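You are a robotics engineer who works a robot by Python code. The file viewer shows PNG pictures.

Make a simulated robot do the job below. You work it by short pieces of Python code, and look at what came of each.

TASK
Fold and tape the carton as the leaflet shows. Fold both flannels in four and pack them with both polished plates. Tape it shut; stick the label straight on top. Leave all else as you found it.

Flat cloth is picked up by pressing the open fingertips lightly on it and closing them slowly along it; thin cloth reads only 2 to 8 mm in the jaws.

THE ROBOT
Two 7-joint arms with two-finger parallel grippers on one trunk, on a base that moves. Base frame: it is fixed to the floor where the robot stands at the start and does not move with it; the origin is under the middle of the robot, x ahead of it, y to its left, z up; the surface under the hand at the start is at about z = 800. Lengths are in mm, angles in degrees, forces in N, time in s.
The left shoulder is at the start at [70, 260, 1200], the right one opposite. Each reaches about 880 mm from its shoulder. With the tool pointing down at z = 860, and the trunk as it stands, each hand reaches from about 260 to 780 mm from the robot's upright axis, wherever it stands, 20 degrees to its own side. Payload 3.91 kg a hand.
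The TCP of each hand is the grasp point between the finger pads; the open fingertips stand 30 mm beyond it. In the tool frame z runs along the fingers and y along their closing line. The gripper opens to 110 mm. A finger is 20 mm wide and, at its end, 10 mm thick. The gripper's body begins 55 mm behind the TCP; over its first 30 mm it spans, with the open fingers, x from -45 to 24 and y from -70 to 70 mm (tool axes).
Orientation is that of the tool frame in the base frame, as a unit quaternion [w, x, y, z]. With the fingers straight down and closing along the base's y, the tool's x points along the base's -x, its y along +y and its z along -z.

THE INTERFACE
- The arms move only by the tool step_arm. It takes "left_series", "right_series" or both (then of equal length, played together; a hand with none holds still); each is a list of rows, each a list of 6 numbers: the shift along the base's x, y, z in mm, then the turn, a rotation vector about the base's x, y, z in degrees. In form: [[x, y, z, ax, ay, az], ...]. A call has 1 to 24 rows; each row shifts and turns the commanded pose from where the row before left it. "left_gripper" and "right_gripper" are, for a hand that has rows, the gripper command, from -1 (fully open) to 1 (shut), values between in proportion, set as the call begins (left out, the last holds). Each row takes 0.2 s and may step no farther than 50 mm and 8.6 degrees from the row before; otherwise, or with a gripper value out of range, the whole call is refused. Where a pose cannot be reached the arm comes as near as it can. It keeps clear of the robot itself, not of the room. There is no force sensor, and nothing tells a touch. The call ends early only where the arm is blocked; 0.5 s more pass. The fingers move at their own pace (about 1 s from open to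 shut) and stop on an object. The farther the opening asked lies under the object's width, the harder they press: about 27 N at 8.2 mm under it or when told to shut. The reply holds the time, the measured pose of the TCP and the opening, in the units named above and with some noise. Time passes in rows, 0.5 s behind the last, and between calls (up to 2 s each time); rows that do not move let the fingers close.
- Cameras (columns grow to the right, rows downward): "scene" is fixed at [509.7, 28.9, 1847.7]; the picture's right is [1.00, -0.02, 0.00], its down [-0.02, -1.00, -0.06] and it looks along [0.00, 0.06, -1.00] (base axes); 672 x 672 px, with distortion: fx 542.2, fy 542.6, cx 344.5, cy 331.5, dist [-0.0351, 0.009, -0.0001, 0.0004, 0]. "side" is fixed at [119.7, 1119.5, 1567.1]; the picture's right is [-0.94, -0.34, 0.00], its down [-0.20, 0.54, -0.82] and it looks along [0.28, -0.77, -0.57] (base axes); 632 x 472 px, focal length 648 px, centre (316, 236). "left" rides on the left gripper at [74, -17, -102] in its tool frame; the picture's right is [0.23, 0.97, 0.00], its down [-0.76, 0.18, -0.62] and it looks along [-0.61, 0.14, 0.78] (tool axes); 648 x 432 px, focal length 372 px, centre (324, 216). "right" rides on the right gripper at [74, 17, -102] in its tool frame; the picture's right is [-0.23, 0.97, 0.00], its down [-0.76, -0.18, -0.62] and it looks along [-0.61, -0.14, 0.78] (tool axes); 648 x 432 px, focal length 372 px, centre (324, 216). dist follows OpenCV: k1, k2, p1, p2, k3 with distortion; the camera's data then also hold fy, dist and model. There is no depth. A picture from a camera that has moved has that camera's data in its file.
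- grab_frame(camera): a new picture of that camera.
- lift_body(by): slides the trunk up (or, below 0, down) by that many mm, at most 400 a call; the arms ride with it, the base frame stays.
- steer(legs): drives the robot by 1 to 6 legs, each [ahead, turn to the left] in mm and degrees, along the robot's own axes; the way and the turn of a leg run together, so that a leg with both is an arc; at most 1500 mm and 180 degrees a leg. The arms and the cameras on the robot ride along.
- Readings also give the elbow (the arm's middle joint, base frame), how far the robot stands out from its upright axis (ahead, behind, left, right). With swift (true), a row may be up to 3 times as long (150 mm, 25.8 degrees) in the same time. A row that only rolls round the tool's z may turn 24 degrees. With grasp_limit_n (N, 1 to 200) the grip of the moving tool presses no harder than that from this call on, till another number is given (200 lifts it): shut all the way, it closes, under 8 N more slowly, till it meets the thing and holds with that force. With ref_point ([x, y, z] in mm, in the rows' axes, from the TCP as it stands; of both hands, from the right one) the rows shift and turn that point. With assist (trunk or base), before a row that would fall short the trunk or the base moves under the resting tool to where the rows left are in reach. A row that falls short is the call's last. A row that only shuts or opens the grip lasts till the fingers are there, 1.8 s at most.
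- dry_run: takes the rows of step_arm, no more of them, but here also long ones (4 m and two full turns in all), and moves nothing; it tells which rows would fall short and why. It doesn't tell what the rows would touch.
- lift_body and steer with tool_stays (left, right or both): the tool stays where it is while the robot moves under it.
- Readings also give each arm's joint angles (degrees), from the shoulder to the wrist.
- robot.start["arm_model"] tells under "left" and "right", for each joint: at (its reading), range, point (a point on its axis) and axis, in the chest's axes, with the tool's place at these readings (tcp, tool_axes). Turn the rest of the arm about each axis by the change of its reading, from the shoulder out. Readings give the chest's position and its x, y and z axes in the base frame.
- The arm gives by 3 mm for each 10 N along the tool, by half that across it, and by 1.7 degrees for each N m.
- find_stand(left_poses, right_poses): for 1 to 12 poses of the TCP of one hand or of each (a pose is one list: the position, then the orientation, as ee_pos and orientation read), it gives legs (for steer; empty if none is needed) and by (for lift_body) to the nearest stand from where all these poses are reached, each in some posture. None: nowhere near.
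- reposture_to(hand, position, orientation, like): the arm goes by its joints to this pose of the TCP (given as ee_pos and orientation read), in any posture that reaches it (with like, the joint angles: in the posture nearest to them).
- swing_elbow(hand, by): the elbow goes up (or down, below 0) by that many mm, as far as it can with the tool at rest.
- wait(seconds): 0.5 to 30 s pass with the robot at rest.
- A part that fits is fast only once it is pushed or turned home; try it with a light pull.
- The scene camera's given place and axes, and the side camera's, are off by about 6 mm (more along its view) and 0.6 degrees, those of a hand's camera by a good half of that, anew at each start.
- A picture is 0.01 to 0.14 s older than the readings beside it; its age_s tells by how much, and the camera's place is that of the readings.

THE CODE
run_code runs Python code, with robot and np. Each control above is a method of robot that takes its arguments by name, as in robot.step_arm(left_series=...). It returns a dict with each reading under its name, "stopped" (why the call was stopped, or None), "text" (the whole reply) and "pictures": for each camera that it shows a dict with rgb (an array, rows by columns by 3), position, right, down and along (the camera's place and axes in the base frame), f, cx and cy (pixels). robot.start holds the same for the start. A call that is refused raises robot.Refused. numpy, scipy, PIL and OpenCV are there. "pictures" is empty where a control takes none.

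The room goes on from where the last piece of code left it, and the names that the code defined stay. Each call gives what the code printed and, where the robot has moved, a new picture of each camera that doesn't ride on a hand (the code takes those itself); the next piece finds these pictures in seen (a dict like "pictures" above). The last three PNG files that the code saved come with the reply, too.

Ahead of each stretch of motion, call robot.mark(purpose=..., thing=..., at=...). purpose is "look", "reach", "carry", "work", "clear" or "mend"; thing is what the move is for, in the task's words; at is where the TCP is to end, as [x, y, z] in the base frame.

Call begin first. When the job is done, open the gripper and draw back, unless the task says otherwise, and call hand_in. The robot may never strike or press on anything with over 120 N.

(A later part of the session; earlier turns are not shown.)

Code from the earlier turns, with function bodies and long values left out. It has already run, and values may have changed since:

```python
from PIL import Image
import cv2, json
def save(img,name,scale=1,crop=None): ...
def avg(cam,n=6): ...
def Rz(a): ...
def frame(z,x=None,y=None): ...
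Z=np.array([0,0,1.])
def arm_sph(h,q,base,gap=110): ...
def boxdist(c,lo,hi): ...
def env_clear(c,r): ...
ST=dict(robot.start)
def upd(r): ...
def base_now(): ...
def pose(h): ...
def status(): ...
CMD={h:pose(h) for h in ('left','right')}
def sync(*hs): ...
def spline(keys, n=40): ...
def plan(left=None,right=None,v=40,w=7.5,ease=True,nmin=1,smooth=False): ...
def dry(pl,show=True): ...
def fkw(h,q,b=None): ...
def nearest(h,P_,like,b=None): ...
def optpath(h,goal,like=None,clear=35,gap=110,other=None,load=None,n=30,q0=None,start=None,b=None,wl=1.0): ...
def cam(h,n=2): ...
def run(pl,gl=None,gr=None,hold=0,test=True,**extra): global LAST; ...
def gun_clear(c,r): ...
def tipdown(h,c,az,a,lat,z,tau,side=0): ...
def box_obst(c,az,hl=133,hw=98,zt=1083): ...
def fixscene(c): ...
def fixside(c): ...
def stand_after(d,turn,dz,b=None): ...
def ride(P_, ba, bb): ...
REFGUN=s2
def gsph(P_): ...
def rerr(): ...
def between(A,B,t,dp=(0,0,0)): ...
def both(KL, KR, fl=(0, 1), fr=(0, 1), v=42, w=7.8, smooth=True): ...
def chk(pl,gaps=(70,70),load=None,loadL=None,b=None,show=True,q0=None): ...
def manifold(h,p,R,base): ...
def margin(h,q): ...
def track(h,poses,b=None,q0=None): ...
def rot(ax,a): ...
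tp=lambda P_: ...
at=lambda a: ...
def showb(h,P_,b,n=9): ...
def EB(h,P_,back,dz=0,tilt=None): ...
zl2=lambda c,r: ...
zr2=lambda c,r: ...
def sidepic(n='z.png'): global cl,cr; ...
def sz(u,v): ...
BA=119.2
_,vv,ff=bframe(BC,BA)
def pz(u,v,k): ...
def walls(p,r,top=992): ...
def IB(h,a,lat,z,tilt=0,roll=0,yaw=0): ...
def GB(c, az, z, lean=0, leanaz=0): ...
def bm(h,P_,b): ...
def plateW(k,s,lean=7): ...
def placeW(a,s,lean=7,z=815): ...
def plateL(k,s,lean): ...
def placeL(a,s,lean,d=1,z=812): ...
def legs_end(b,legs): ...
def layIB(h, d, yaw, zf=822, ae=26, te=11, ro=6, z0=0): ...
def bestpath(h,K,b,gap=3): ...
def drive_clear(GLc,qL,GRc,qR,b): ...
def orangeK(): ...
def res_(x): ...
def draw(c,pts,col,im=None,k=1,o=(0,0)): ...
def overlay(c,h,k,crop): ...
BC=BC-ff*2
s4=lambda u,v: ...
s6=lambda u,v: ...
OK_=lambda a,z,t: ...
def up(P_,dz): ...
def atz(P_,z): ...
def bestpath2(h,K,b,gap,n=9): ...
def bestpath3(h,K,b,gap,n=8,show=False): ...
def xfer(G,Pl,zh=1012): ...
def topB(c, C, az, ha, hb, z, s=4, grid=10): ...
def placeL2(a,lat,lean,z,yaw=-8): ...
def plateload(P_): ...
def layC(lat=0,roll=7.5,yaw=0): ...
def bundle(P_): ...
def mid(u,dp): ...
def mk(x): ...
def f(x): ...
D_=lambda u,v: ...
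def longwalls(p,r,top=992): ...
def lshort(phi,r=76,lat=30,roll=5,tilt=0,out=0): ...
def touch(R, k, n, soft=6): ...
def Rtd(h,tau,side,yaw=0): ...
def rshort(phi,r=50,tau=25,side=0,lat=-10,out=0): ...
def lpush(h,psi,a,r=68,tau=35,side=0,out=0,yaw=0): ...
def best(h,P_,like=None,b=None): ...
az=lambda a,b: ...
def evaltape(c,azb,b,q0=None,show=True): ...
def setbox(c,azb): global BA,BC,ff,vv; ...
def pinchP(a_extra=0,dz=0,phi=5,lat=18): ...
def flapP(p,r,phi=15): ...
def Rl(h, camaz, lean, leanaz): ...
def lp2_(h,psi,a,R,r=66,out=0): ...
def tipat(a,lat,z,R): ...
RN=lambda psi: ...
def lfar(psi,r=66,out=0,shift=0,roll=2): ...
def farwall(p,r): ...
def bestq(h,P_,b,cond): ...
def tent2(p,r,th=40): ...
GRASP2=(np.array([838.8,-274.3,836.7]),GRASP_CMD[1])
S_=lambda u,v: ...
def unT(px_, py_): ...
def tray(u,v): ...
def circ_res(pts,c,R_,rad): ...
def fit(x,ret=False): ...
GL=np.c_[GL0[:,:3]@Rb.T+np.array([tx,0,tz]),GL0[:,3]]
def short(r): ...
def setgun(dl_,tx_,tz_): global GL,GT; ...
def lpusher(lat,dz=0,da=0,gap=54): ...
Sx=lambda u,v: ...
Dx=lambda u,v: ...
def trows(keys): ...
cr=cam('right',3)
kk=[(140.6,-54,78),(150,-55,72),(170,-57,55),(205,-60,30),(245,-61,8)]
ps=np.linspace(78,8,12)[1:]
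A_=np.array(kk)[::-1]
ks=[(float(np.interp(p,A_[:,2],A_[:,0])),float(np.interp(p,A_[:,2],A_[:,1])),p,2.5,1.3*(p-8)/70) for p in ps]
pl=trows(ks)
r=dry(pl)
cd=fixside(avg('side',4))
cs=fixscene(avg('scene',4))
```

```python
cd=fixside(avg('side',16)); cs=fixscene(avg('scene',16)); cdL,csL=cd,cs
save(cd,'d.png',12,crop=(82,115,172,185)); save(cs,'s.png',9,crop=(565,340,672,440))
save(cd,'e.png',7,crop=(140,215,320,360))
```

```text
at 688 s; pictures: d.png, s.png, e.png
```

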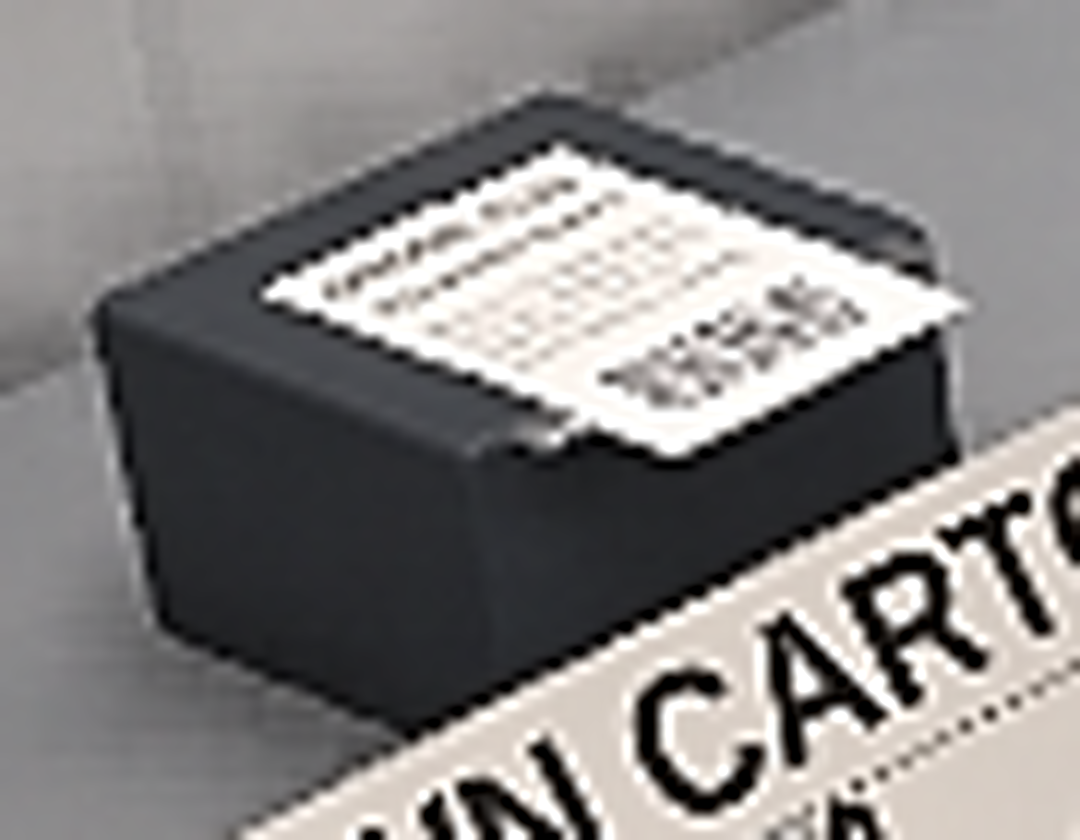

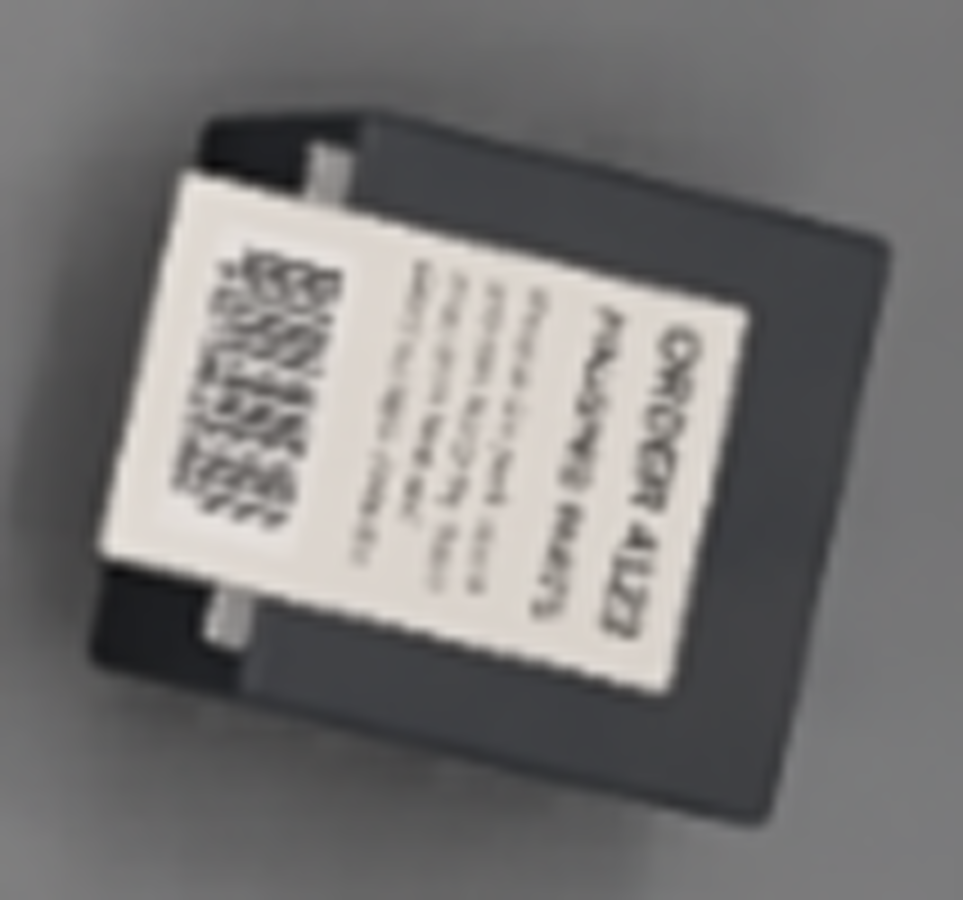

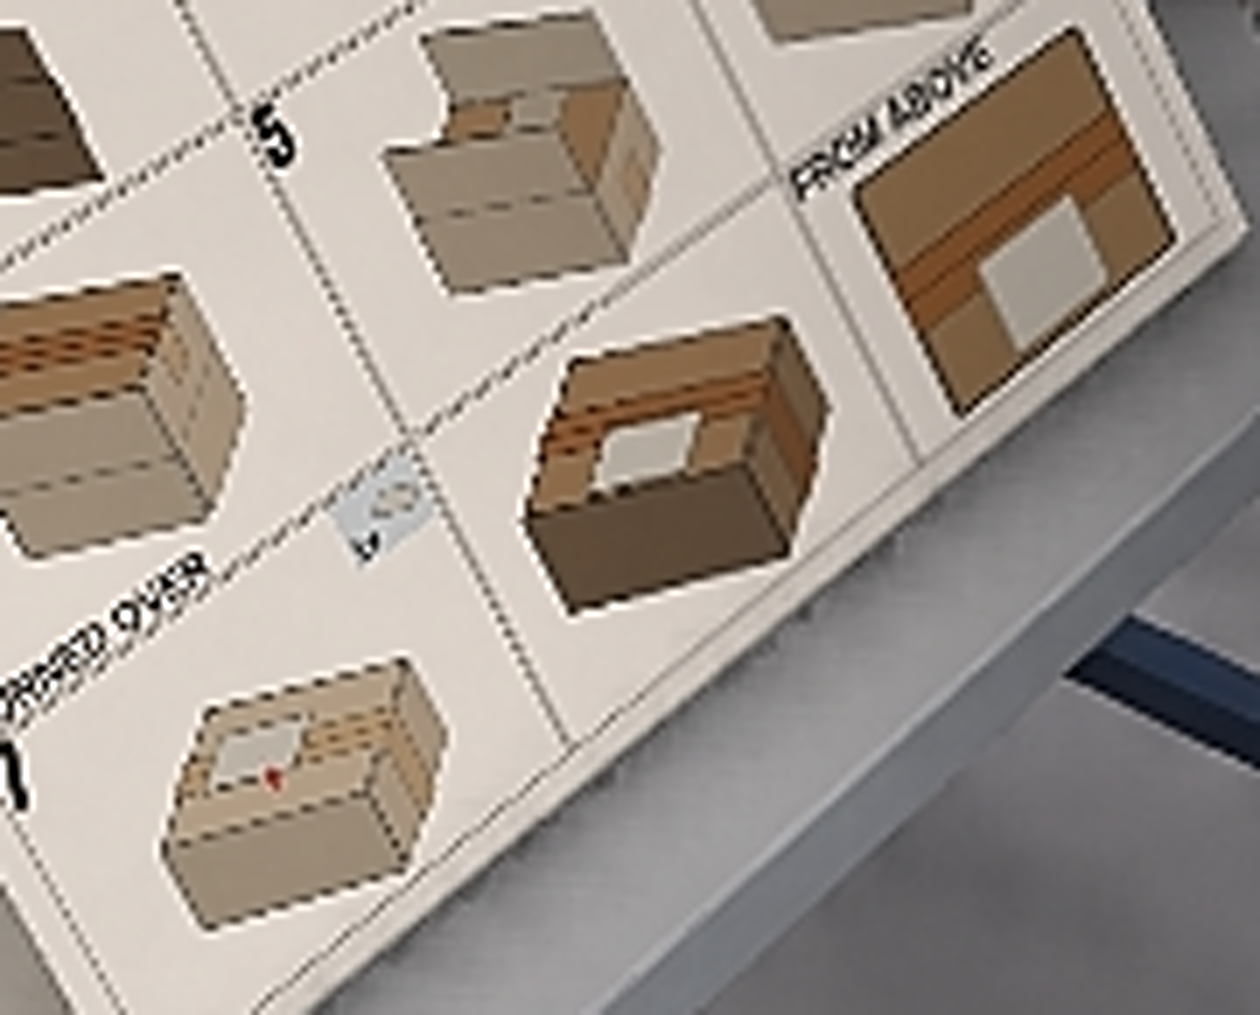

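```python
bN=base_now(); bG=stand_after(70,28,0,bN)
boxo=box_obst(BC+vv*1.5,BA,134,93,906); OBST={'box':boxo}; EXTRA=[boxo]
Pl=up(GRASP2,66); preR=ride(Pl,bN,bG); print(preR[0])
Hov=tipdown('left',BC,BA,55,85,1122,10,12)
KL=[(CMD['left'][0]+Z*45+ff*12-vv*3,CMD['left'][1]),tipdown('left',BC,BA,52,88,1030,6,22),Hov]
qH=track('left',spline([CMD['left']]+KL,12),bN)[0][-1]; print(qH.round(),margin('left',qH),[round(env_clear(*arm_sph('left',qH,stand_after(70*u,28*u,0,bN),0))['leaflet']) for u in np.linspace(0,1,11)])
R0=CMD['right']; R1=(R0[0]-ff*70+Z*45-vv*8,R0[1])
qs=track('right',[between(R0,R1,.5),R1],bN)[0][-1]
KR=[between(R0,R1,.5),R1]+optpath('right',preR,like=[45,25,18,39,-75,-86,161],gap=22,load=GL,n=22,q0=qs,start=R1,clear=45,other=arm_sph('left',qH,bN,0))
plG=both(KL,KR,fl=(0,0.4),fr=(0,1),v=40,w=7.5)
Q=chk(plG,gaps=(0,22),load=gsph); dry(plG)
print(margin('right',Q['right']).round())
print(np.array([p for p,R in plG['right']]).round().astype(int).tolist())
```

```text
[ 560.4 -586.7  902.7]
[ 99.  13. -95.  80. -76.  18. 107.] 8.440423315277258 [142, 118, 96, 76, 62, 55, 52, 49, 45, 43, 43]
n 31 {'pair': (37, 9), 'Lleaflet': (29, 2), 'Lbox': (-2, 0), 'Rtable2': (55, 30), 'load-arm': (31, 9), 'loadrtable': (38, 0), 'loadrtable2': (46, 30), 'loadrleaflet': (42, 8), 'loadrbox': (30, 0)} {'left': (9, [101, 13, -99, 81, -72, 20, 108]), 'right': (18, [39, 19, 29, 51, -54, -97, 137])}
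every row is in reach
[28. 25. 22. 22. 21. 21. 21. 21. 22. 23. 25. 28. 31. 35. 38. 39. 40. 41. 42. 42. 41. 41. 40. 39. 39. 39. 35. 32. 26. 20. 18.]
[[444, 61, 1036], [417, 43, 1057], [400, 25, 1073], [414, 11, 1074], [432, -3, 1076], [450, -18, 1077], [471, -35, 1079], [497, -53, 1081], [528, -76, 1083], [561, -98, 1084], [592, -121, 1084], [623, -144, 1083], [653, -170, 1080], [681, -197, 1076], [707, -226, 1070], [730, -257, 1063], [749, -289, 1052], [764, -323, 1040], [772, -354, 1026], [774, -382, 1011], [772, -407, 996], [765, -428, 981], [753, -447, 967], [738, -465, 954], [718, -481, 942], [695, -497, 932], [667, -514, 922], [637, -533, 915], [604, -555, 909], [573, -577, 904], [560, -587, 903]]
at 688 s; pictures: scene, side
```

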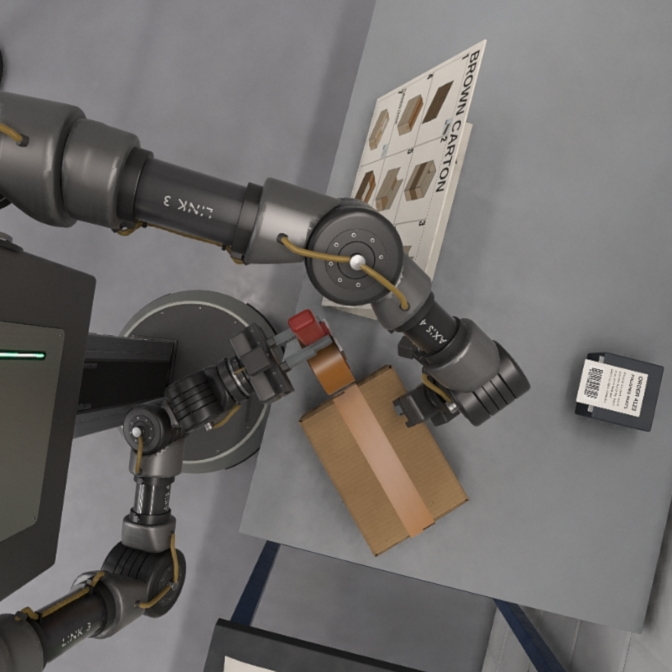

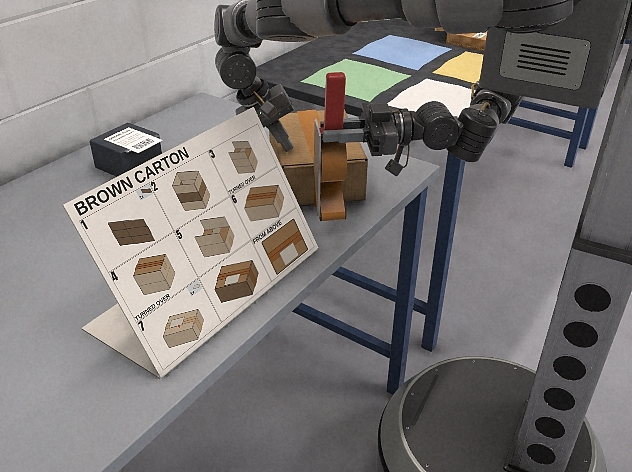

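```python
R1=(R0[0]-ff*48+Z*75-vv*12,R0[1])
pl1=plan(right=R1,v=36)
Q1=chk(pl1,gaps=(0,22),load=gsph)
KR=optpath('right',preR,like=[45,25,18,39,-75,-86,161],gap=22,load=GL,n=22,q0=Q1['right'][-1],start=R1,clear=45,other=arm_sph('left',qH,bN,0),wl=2.5)
print(np.array([p for p,R in KR]).round().astype(int).tolist())
robot.mark(purpose='carry',thing='tape gun, back to its place',at=GRASP2[0].tolist())
ok=run(pl1); rerr()
cd=fixside(avg('side',6)); save(cd,'d.png',6,crop=(240,90,400,240))
plG=both(KL,KR,fl=(0,0.4),fr=(0,1),v=40,w=7.5)
Q=chk(plG,gaps=(0,22),load=gsph); dry(plG); print(margin('right',Q['right']).round())
```

```text
n 4 {'Lleaflet': (36, 0), 'Lbox': (-5, 0), 'Rchest': (48, 3), 'load-arm': (54, 2), 'loadrtable': (42, 0), 'loadrleaflet': (41, 0), 'loadrbox': (33, 0)} {'right': (20, [14, 6, -90, 124, 61, -26, -24])}
[[435, 12, 1095], [448, -12, 1088], [457, -38, 1083], [464, -65, 1077], [471, -93, 1070], [476, -123, 1061], [482, -154, 1051], [487, -186, 1040], [493, -219, 1029], [500, -253, 1017], [507, -287, 1006], [515, -321, 995], [524, -354, 984], [534, -387, 973], [545, -419, 962], [556, -450, 951], [566, -480, 940], [573, -508, 929], [575, -536, 919], [572, -562, 909], [560, -587, 903]]
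err {'right': ([0.7, 0.9, -0.6], 0.3, 21.9)}
right joints allow a turn about the tool's z of: [200.0, -150.0]
roller [232.8 -44.  918.2] d(a,lat,z) [-0.2  1.5 -0.6] rot(vv,ff,z) [-0.1 -0.2 -0.2] gap 21.9
n 29 {'Lleaflet': (29, 2), 'Lbox': (-1, 0), 'Rtable2': (55, 28), 'Rchest': (39, 4), 'load-arm': (54, 0), 'loadrtable': (40, 19), 'loadrtable2': (46, 28), 'loadrbox': (26, 19)} {'left': (9, [100, 13, -99, 80, -72, 20, 108]), 'right': (8, [38, 15, 10, 56, 43, -98, 57])}
right hand would fall short: row 8 (row 8: the arm can't take that pose from this posture; short by 59.0 mm and 11.0 degrees; another posture of the arm reaches the last pose; with assist the robot looks for a place from which the rows are in reach)
[20. 18. 17. 15. 13. 12. 10.  8.  9.  9. 11. 14. 16. 13. 12. 11. 12. 13. 14. 15. 16. 16. 17. 17. 17. 17. 17. 17. 17.]
at 689 s; pictures: scene, side, d.png
```

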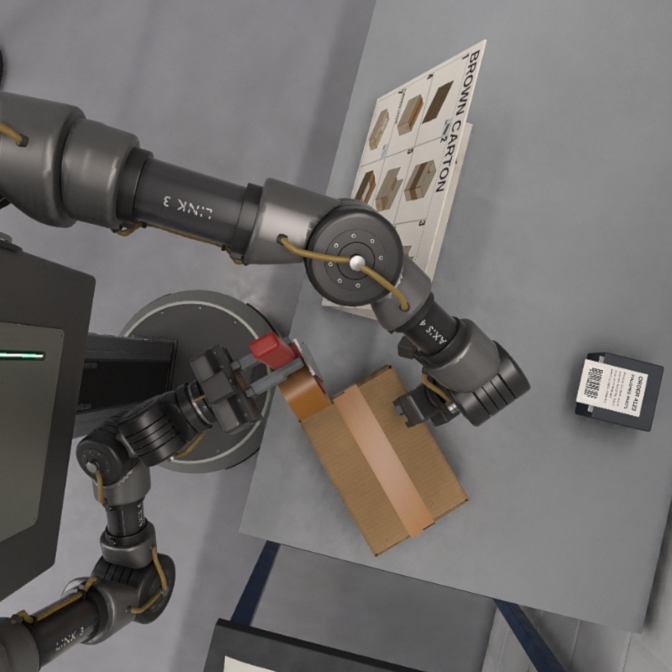

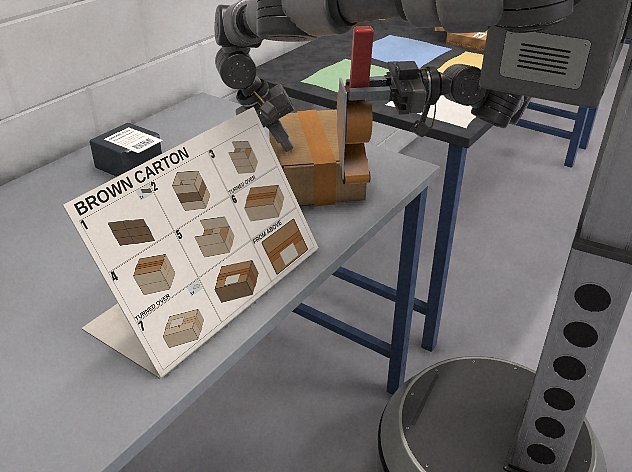

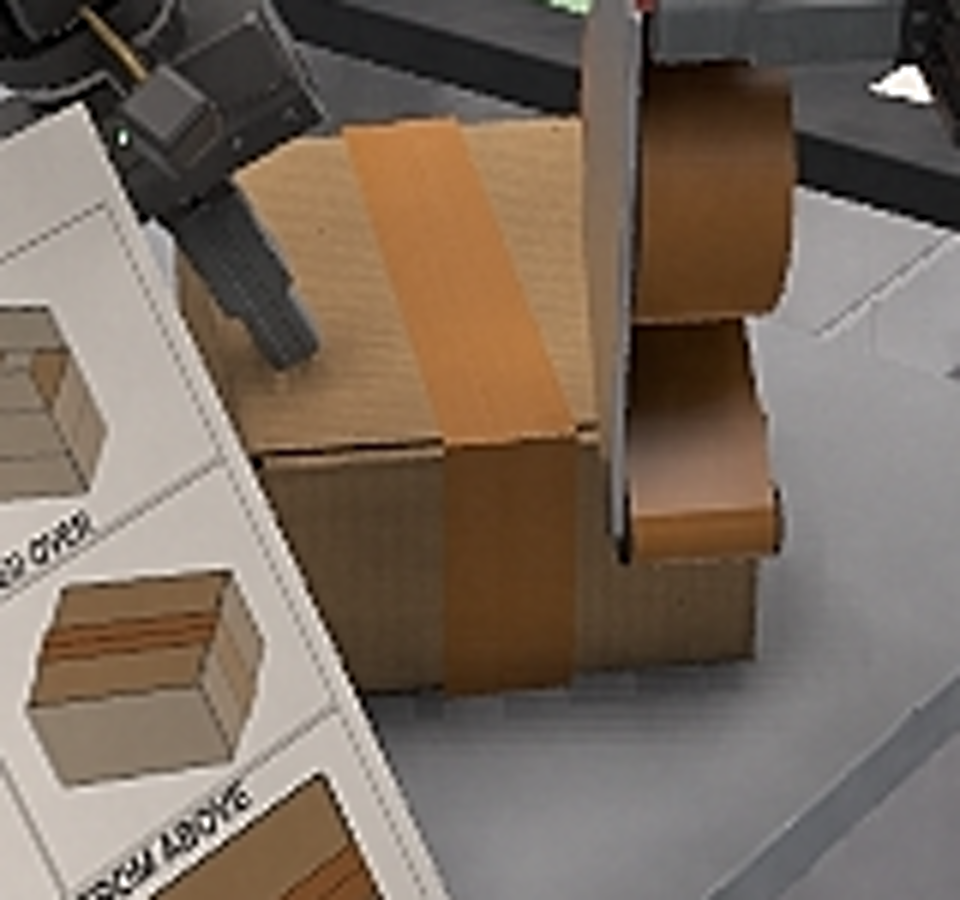

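```python
cand={}
for wl in (1.0,1.4,1.8):
    KR=optpath('right',preR,like=[45,25,18,39,-75,-86,161],gap=22,load=GL,n=22,clear=45,other=arm_sph('left',qH,bN,0),wl=wl)
    pl=both(KL,KR,fl=(0,0.4),fr=(0,1),v=40,w=7.5); print(wl,round(sum(np.linalg.norm(a[0]-b[0]) for a,b in zip(KR[:-1],KR[1:]))))
    Q=chk(pl,gaps=(0,22),load=gsph); r=dry(pl,False); print(short(r)); cand[wl]=pl
```

```text
1.0 1024
n 32 {'pair': (-26, 8), 'Lleaflet': (29, 2), 'Lbox': (-2, 0), 'Rtable2': (55, 31), 'Rleaflet': (48, 4), 'Rchest': (57, 0), 'Rbox': (36, 9), 'load-arm': (-37, 7), 'loadrtable': (42, 13), 'loadrtable2': (46, 31), 'loadrleaflet': (30, 2), 'loadrbox': (11, 4)} {'left': (9, [101, 13, -99, 81, -72, 20, 108]), 'right': (17, [38, 17, 29, 54, -47, -98, 130])}
OK
1.4 1020
n 34 {'pair': (-12, 7), 'Lleaflet': (29, 2), 'Lbox': (-2, 0), 'Rtable2': (53, 30), 'Rchest': (56, 0), 'Rbox': (40, 11), 'load-arm': (-35, 7), 'loadrtable': (44, 15), 'loadrtable2': (43, 30), 'loadrleaflet': (24, 2), 'loadrbox': (12, 4)} {'left': (9, [101, 13, -100, 81, -71, 21, 109]), 'right': (19, [41, 22, 26, 45, -65, -93, 149])}
OK
1.8 653
n 30 {'Lleaflet': (29, 2), 'Lbox': (-1, 0), 'Rtable2': (55, 29), 'Rchest': (49, 0), 'load-arm': (48, 15), 'loadrtable2': (46, 29), 'loadrbox': (37, 21)} {'left': (9, [101, 13, -99, 81, -72, 20, 108]), 'right': (10, [38, 17, 29, 55, -44, -98, 127])}
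OK
at 689 s; pictures: scene, side
```

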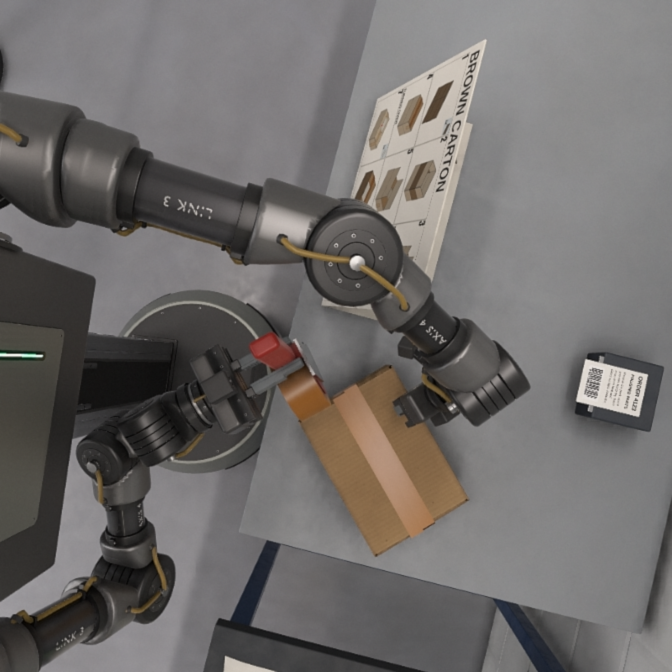

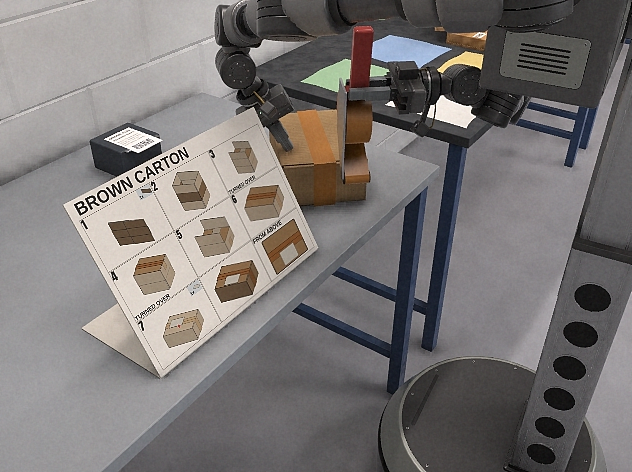

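```python
ok=run(cand[1.8]); status()
cr=cam('right',4); save(cr,'b.png',3,crop=(0,0,420,290))
cs=fixscene(avg('scene',6)); Image.fromarray(topB(cs,BC,BA,170,130,904.8,s=3)).save('t.png')
```

```text
err {'left': ([0.1, 0.9, 0.4], 0.3, 0.0), 'right': ([-0.2, 0.1, 0.6], 0.3, 21.9)}
left joints allow a turn about the tool's z of: [300.0, -60.0]
right joints allow a turn about the tool's z of: [110.0, -230.0]
err {'left': ([-0.1, 0.4, 1.0], 0.3, 0.0), 'right': ([0.4, -0.1, -0.5], 0.1, 21.9)}
left joints allow a turn about the tool's z of: [300.0, -60.0]
right joints allow a turn about the tool's z of: [230.0, -360.0]
left [ 624.8  -36.3 1151.9] z [-0.1, -0.25, -0.96] x [-0.51, 0.85, -0.17] gap 0.0 q [102, 14, -101, 82, -70, 22, 110]
right [ 560.8 -586.8  902.2] z [0.0, 0.0, -1.0] x [0.57, 0.82, 0.0] gap 21.9 q [36, 15, 28, 60, -30, -99, 115]
base [54.6, -14.7, -8.0, 1356.6] t 697.9
at 698 s; pictures: scene, side, b.png, t.png
```

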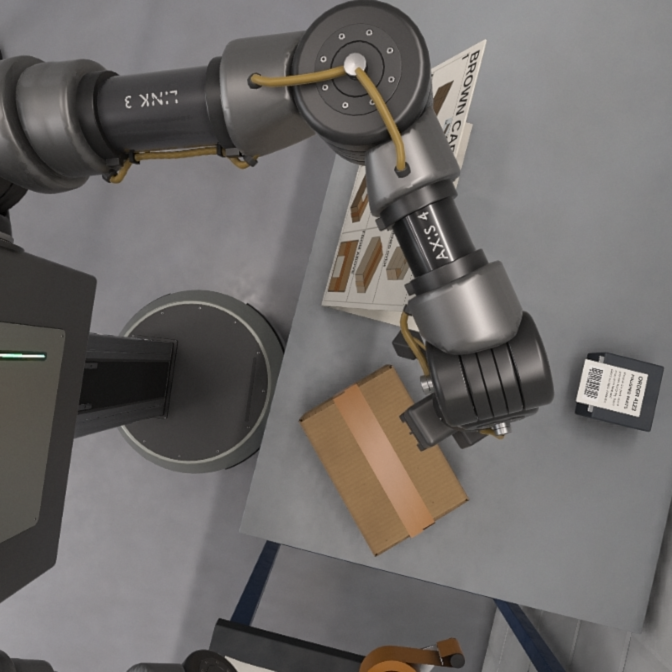

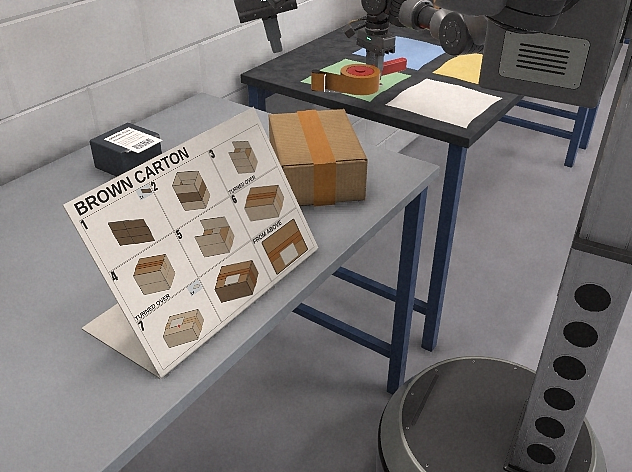

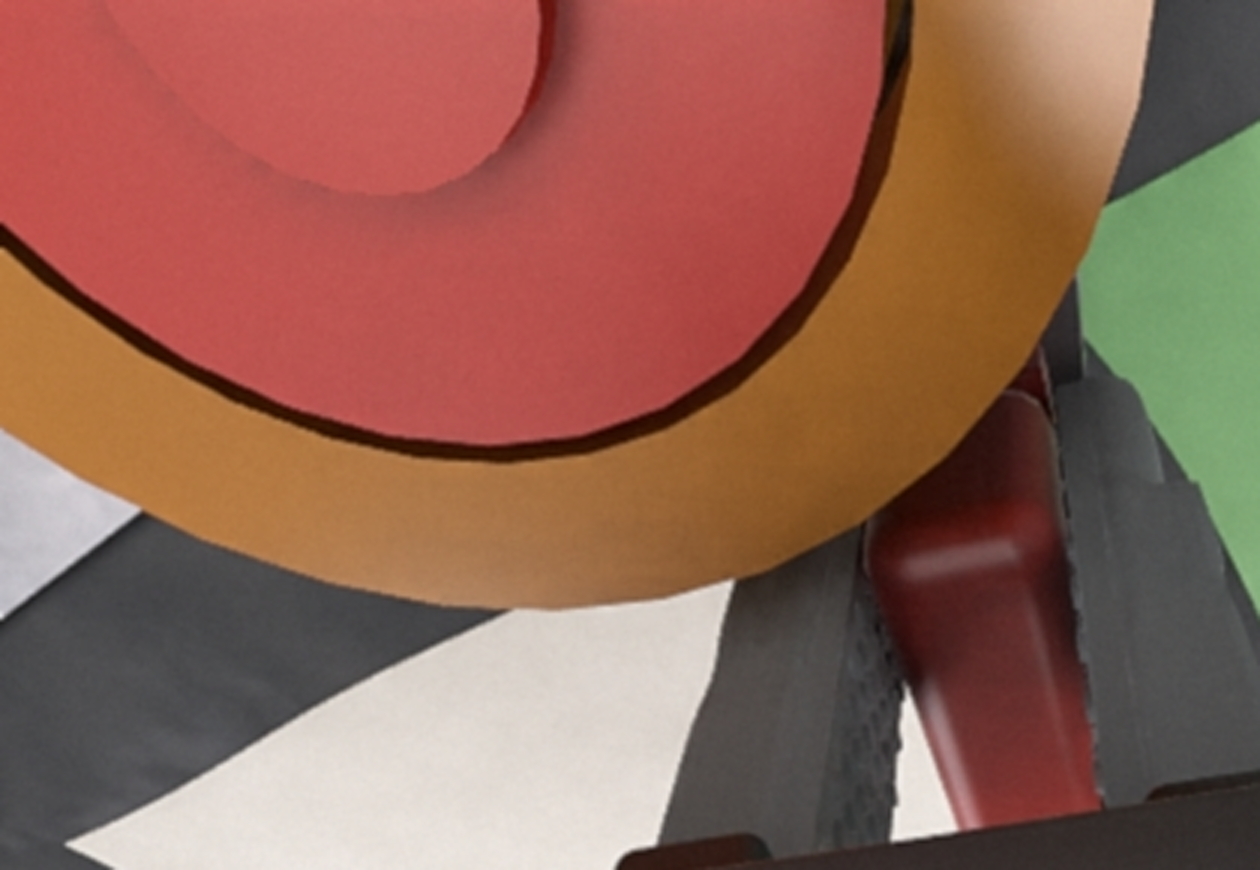

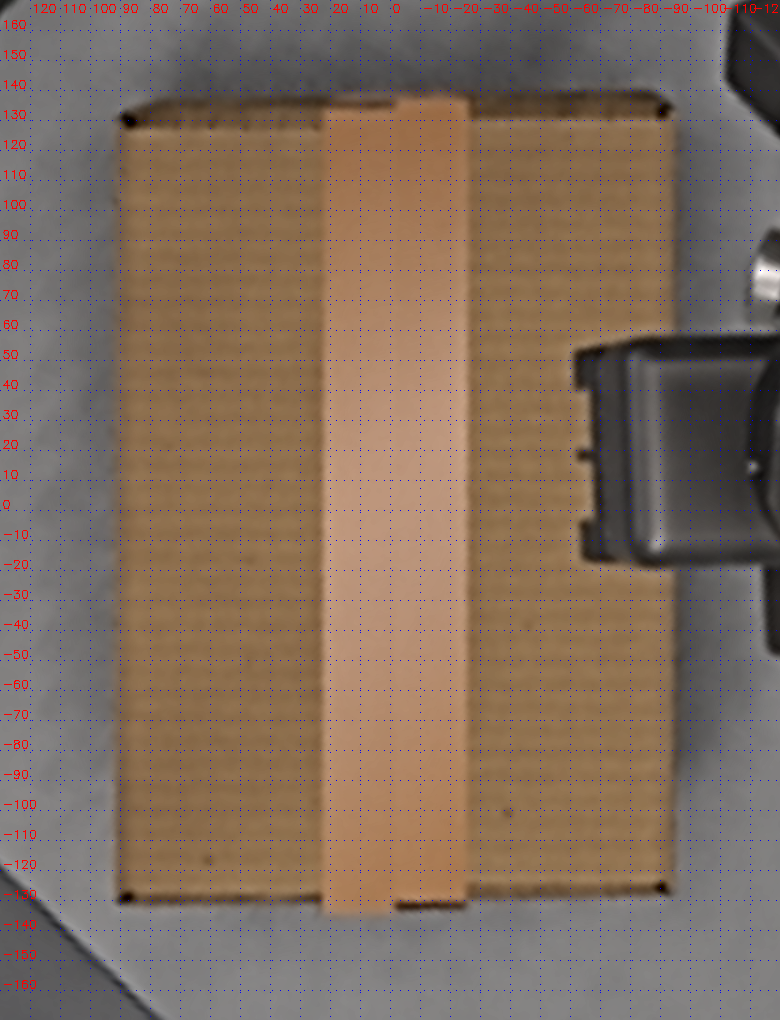

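```python
bN=base_now(); bG=stand_after(70,28,0,bN)
qR=np.array(ST['right_joint angles'],float); qL=np.array(ST['left_joint angles'],float)
for u in np.linspace(0,1,6):
    b_=stand_after(70*u,28*u,0,bN); sl=arm_sph('left',qL,b_,0); sr=arm_sph('right',qR,b_,22); g=gsph(ride(CMD['right'],b_,bN))
    print(round(u,1),round(env_clear(*sl)['leaflet']),{k:round(v) for k,v in env_clear(*sr).items()},round(boxo(*sr)),round(boxo(*g)),round(min(env_clear(*g).values())))
LN=np.array([930.15,-4.15,873.]); LAZ=-15.0
def HP(tip,az_,tilt,camside=1,roll=0):
    # fingers toward base azimuth az_, tilt below level, jaws one above the other; camside +1: camera on the left
    z_=Rz(az_)@np.array([np.cos(np.radians(tilt)),0,-np.sin(np.radians(tilt))]); R=frame(z_,x=camside*Rz(az_)[:,1]); R=rot(z_,np.radians(roll))@R
    return (np.asarray(tip,float)-30*z_,R)
def disp(p,r):
    l=(p-LN)@Rz(LAZ); return (boxdist(l,np.array([33,-59,-73]),np.array([140,59,0]))-r).min()
def scan(P_,b,gap=20):
    q,E=manifold('right',*P_,b); out=[]
    for i in range(0,len(q),2):
        s=arm_sph('right',q[i],b,gap); s2=(s[0][10:],s[1][10:]); e=env_clear(*s2)
        c=min(boxo(*s2),gun_clear(*s2),e['table'],e['leaflet']); out.append((min(margin('right',q[i])*1.5,c),round(margin('right',q[i])),round(c),q[i].round().astype(int).tolist()))
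    return max(out)[1:] if out else None
e1=Rz(LAZ)[:,0]
for cs_ in (1,-1):
    for az_ in (-15,-5,5):
        for tilt in (5,14): print('pick',cs_,az_,tilt,scan(HP(LN+e1*15,az_,tilt,cs_),bG))
    for be in (0,10,20):
        tip=BC+vv*(57-98*np.cos(np.radians(21)))-ff*45+Z*(905+98*np.sin(np.radians(21)))
        print('place',cs_,be,scan(HP(tip,BA+be,21,cs_),bG,5))
```

```text
0.0 142 {'table': 225, 'table2': 55, 'leaflet': 529} 244 163 46
0.2 96 {'table': 165, 'table2': 58, 'leaflet': 484} 208 132 53
0.4 63 {'table': 107, 'table2': 103, 'leaflet': 437} 164 107 60
0.6 53 {'table': 70, 'table2': 171, 'leaflet': 388} 128 74 61
0.8 47 {'table': 69, 'table2': 246, 'leaflet': 338} 104 40 60
1.0 44 {'table': 69, 'table2': 301, 'leaflet': 286} 96 48 60
pick 1 -15 5 None
pick 1 -15 14 (19, 28, [55, 0, -115, 21, 0, -59, -140])
pick 1 -5 5 (10, 10, [54, 0, -137, 20, 1, -59, -124])
pick 1 -5 14 (22, 28, [59, 9, -125, 39, 5, -60, -137])
pick 1 5 5 (4, 1, [57, 7, -143, 32, 17, -58, -132])
pick 1 5 14 (15, 26, [61, 14, -132, 45, 17, -55, -144])
place 1 0 (22, 11, [27, 64, -55, 88, -62, 47, 92])
place 1 10 (32, 8, [67, 62, -115, 87, -34, 60, 100])
place 1 20 (7, 5, [80, 53, -140, 84, -19, 68, 104])
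pick -1 -15 5 None
pick -1 -15 14 (19, 28, [55, 0, -115, 21, 0, -59, 40])
pick -1 -5 5 (10, 10, [54, 0, -137, 20, 1, -59, 56])
pick -1 -5 14 (22, 28, [59, 9, -125, 39, 5, -60, 43])
pick -1 5 5 (4, 1, [57, 7, -143, 32, 17, -58, 48])
pick -1 5 14 (15, 26, [61, 14, -132, 45, 17, -55, 36])
place -1 0 (22, 11, [27, 64, -55, 88, -62, 47, -88])
place -1 10 (32, 10, [67, 62, -115, 87, -34, 60, -80])
place -1 20 (7, 7, [80, 53, -140, 84, -19, 68, -76])
at 698 s; pictures: none, as the robot has not moved
```

```python
r=upd(robot.steer(legs=[[70,28]])); sync('left','right'); status()
cr=cam('right',3); save(cr,'r.png',2)
Pd=(GRASP2[0]+np.array([0.5,0.6,0]),GRASP2[1])
plD=plan(right=[up(Pd,30),up(Pd,6),Pd],v=26); OBST={'box':boxo}; Q=chk(plD,gaps=(0,22),load=gsph); dry(plD)
```

```text
left [ 636.4  243.4 1151.9] z [0.03, -0.27, -0.96] x [-0.84, 0.51, -0.17] gap 0.0 q [102, 14, -101, 82, -70, 22, 110]
right [ 839.5 -273.2  903. ] z [0.0, 0.0, -1.0] x [0.11, 0.99, 0.0] gap 21.9 q [36, 15, 28, 60, -30, -99, 115]
base [123.3, -7.7, 20.2, 1356.6] t 700.3
n 4 {'Lleaflet': (44, 3), 'Rtable': (3, 3), 'loadrtable': (-6, 3), 'loadrbox': (49, 0)} {'right': (18, [35, 18, 20, 46, -26, -85, 115])}
every row is in reach
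at 700 s; pictures: scene, side, r.png
```

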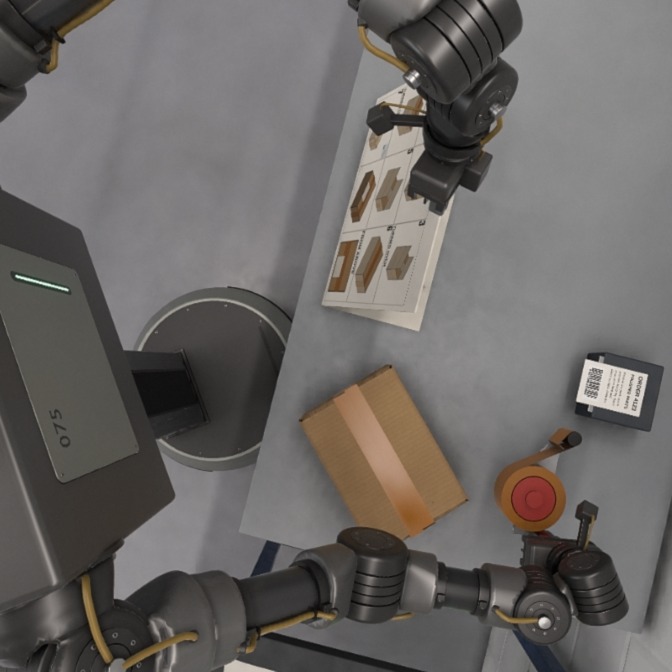

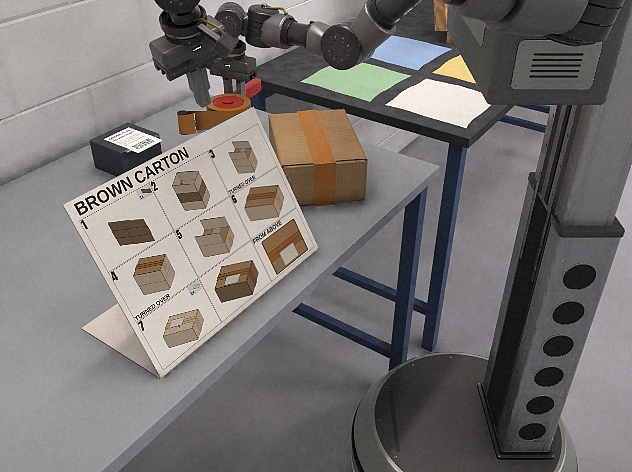

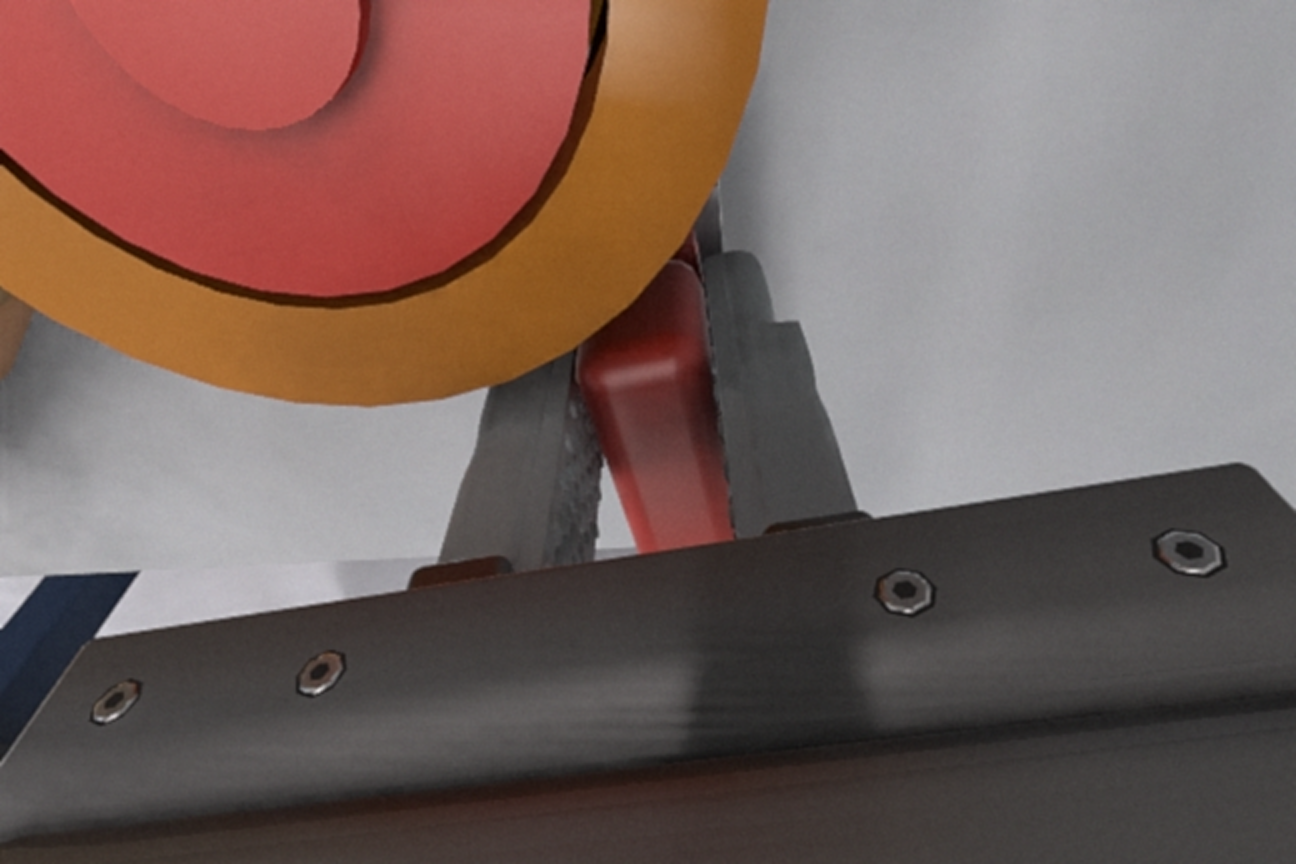

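```python
robot.mark(purpose='carry',thing='tape gun, back to its place',at=Pd[0].tolist())
ok=run(plD)
if ok:
    robot.mark(purpose='clear',thing='tape gun',at=up(Pd,70)[0].tolist())
    run({'right':[Pd]},gr=46,test=False)
    if ST['right_finger_gap']>40: run(plan(right=up(Pd,70),v=36))
status()
cr=cam('right',4); save(cr,'r.png',2)
cs=fixscene(avg('scene',4)); Image.fromarray(np.hstack([cv2.resize(c['rgb'][400:620,440:660],None,fx=3,fy=3,interpolation=cv2.INTER_CUBIC) for c in (cs,REFGUN)])).save('g.png')
```

```text
err {'right': ([-0.4, -0.6, 0.9], 0.2, 21.9)}
right joints allow a turn about the tool's z of: [150.0, -340.0]
err {'right': ([-0.1, 1.2, 0.2], 0.2, 46.0)}
right joints allow a turn about the tool's z of: [150.0, -340.0]
err {'right': ([-1.0, 1.7, -0.4], 0.2, 46.0)}
right joints allow a turn about the tool's z of: [230.0, -360.0]
left [ 635.8  244.1 1151.9] z [0.03, -0.27, -0.96] x [-0.84, 0.51, -0.17] gap 0.0 q [102, 14, -101, 82, -70, 22, 110]
right [ 838.3 -272.   906.3] z [0.0, 0.0, -1.0] x [0.11, 0.99, 0.0] gap 46.0 q [36, 15, 28, 61, -28, -100, 113]
base [122.7, -6.8, 20.2, 1356.6] t 703.8
at 704 s; pictures: scene, side, r.png, g.png
```

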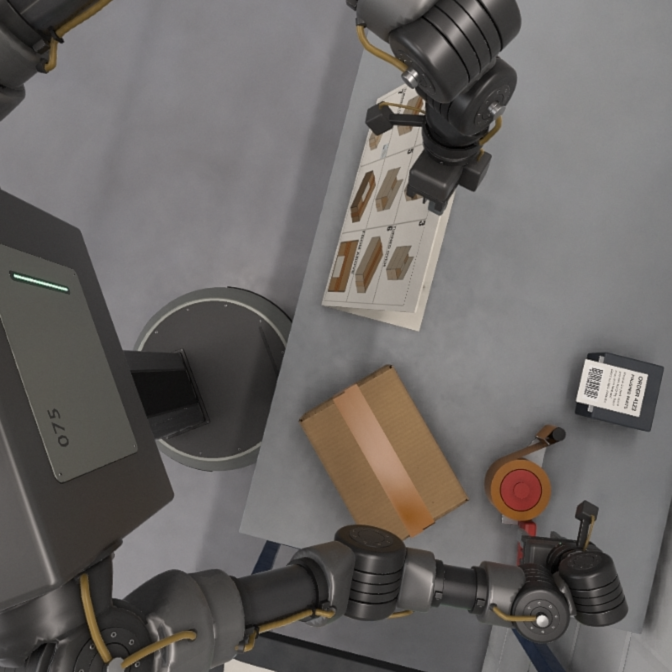

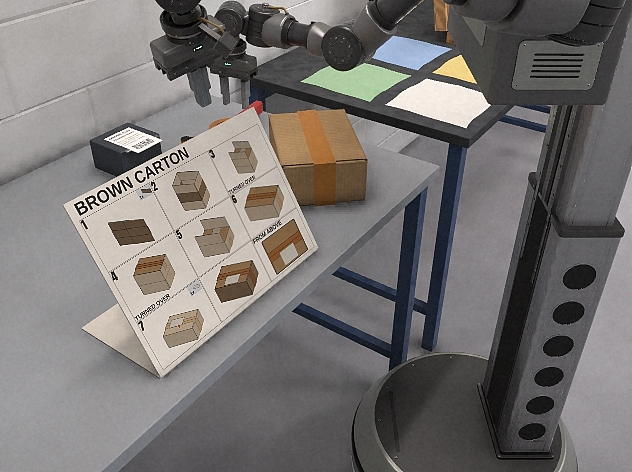

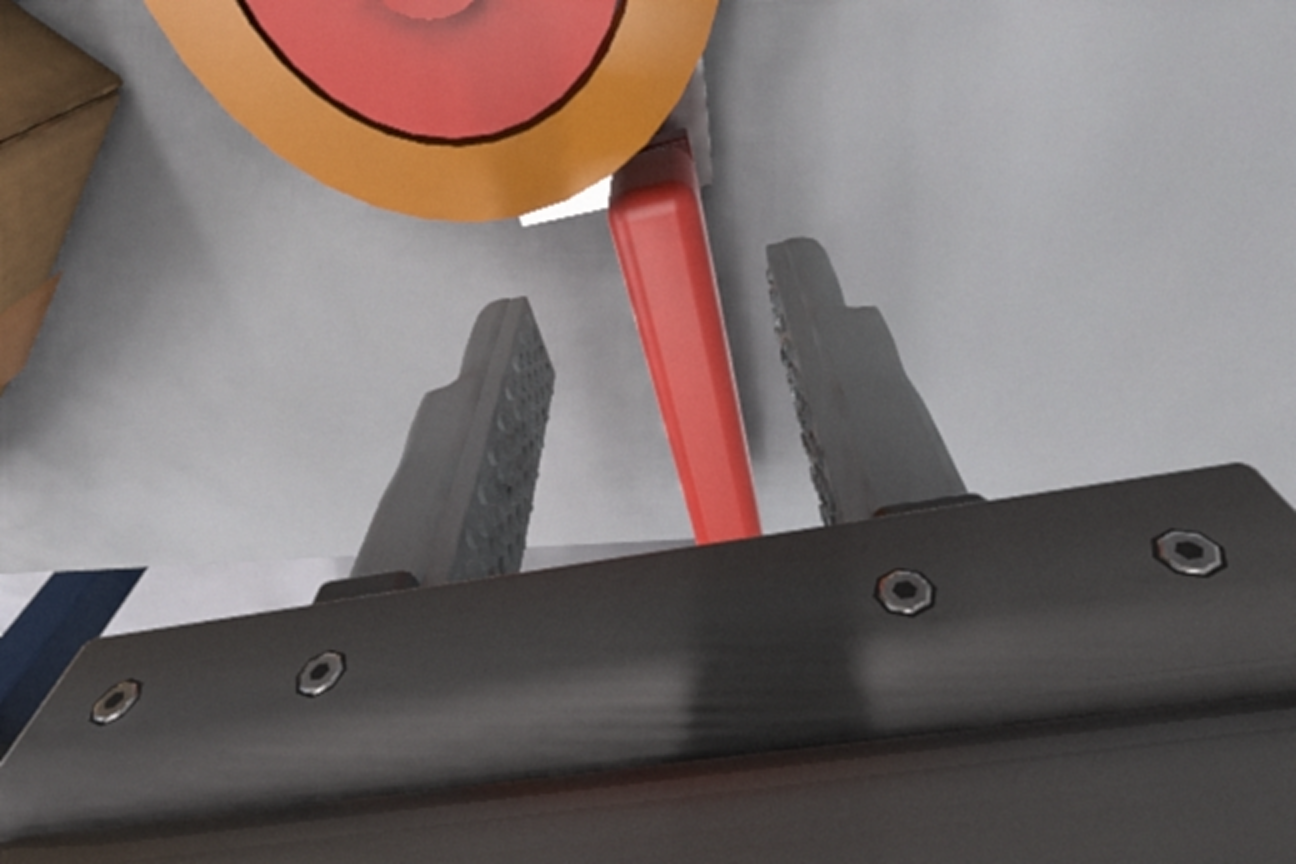

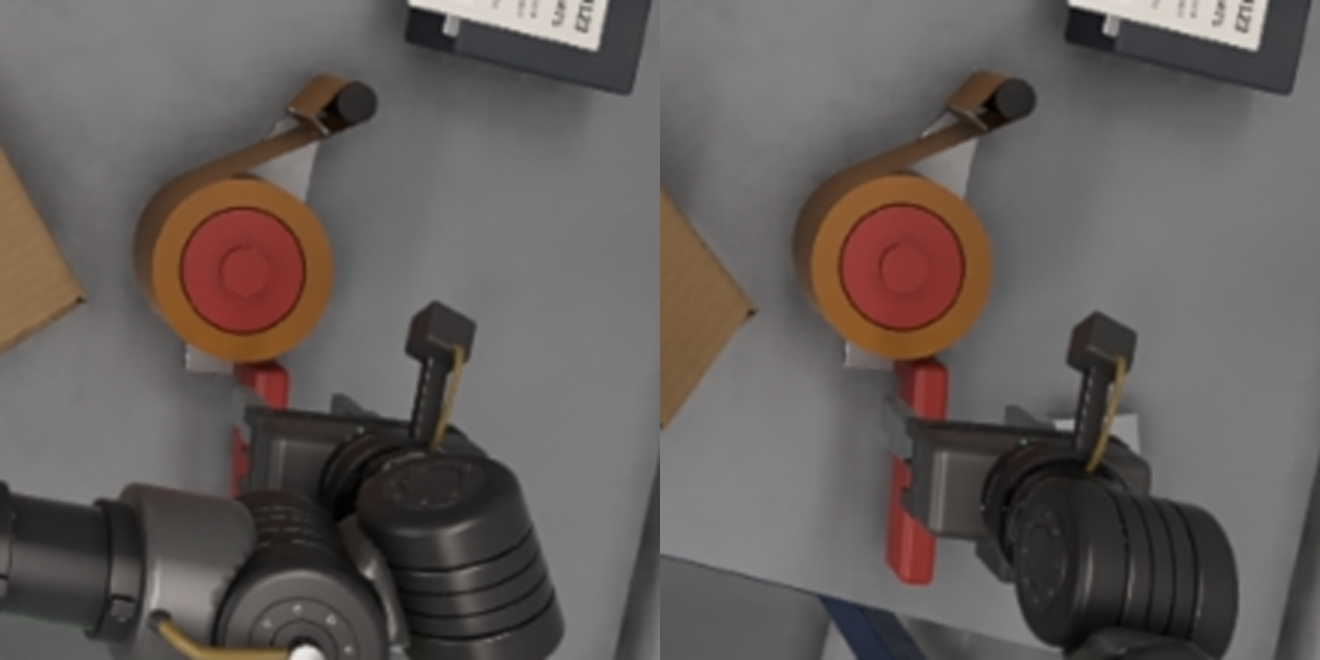

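```python
bN=base_now(); q0=np.array(ST['right_joint angles'],float)
OBST={'box':boxo,'gun':gun_clear,'disp':disp}
def jline(q1,gap=40,n=15):
    o=[]
    for u in np.linspace(0,1,n):
        q=q0+(q1-q0)*u; s=arm_sph('right',q,bN,gap); e=env_clear(*s); o.append(round(min(e['table'],e['leaflet'],e['table2'],boxo(*s),gun_clear(*s),disp(*s))))
    return o
for back,upz,tilt,az_ in [(35,30,22,-5),(45,60,28,-5),(60,90,35,-3)]:
    Pp=HP(LN-e1*back+Z*upz,az_,tilt,-1)
    for like in ([59,9,-125,39,5,-60,43],[55,15,-100,55,-20,-55,55]):
        q1=nearest('right',Pp,np.array(like,float),bN); print(back,upz,q1.round(),jline(q1))
print(np.array([fkw('right',q0+(q1-q0)*u,bN)[0] for u in np.linspace(0,1,9)]).round().tolist())
showb('right',HP(LN+e1*15,-5,14,-1),bN,10)
```

```text
35 30 [  65.   18. -116.   67.   -4.  -71.   40.] [13, 28, 47, 64, 82, 87, 91, 94, 94, 93, 76, 62, 58, 66, 62]
35 30 [  68.   16. -119.   66.  -14.  -71.   52.] [13, 29, 49, 67, 87, 90, 96, 100, 101, 86, 64, 51, 51, 63, 62]
45 60 [  64.   23. -102.   76.  -14.  -73.   36.] [13, 32, 56, 78, 100, 116, 120, 125, 126, 123, 106, 82, 64, 56, 62]
45 60 [  69.   21. -107.   74.  -27.  -71.   52.] [13, 34, 59, 83, 108, 119, 128, 133, 134, 117, 91, 69, 53, 50, 62]
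60 90 [ 62.  26. -85.  83. -35. -73.  40.] [13, 34, 60, 85, 110, 135, 140, 146, 149, 148, 137, 112, 88, 70, 59]
60 90 [ 67.  25. -91.  81. -43. -70.  52.] [13, 36, 64, 91, 119, 139, 149, 156, 159, 152, 126, 102, 80, 65, 59]
[[838.0, -272.0, 907.0], [884.0, -226.0, 958.0], [914.0, -172.0, 1004.0], [928.0, -114.0, 1039.0], [927.0, -59.0, 1059.0], [914.0, -14.0, 1061.0], [894.0, 17.0, 1046.0], [870.0, 27.0, 1018.0], [848.0, 13.0, 980.0]]
   [  64    1 -145   35  -23  -55   81] 1169.0 2.0
   [  60    8 -128   39    0  -60   48] 1154.0 19.0
   [  53   10 -110   35   24  -55   16] 1119.0 33.0
   [ 46   7 -89  28  37 -42  -8] 1091.0 26.0
   [ 42   1 -66  22  43 -26 -28] 1082.0 20.0
   [ 40  -3 -42  20  44 -10 -47] 1084.0 18.0
   [ 38  -7 -17  26  39   2 -69] 1078.0 16.0
   [ 35 -12  12  35  25  12 -97] 1071.0 11.0
   [  39  -20   55   39   -4   17 -136] 1086.0 3.0
   [  48  -21   96   33  -29   11 -172] 1110.0 0.0
   [ 53 -15 137  21 -43  -5 152] 1118.0 8.0
at 704 s; pictures: none, as the robot has not moved
```

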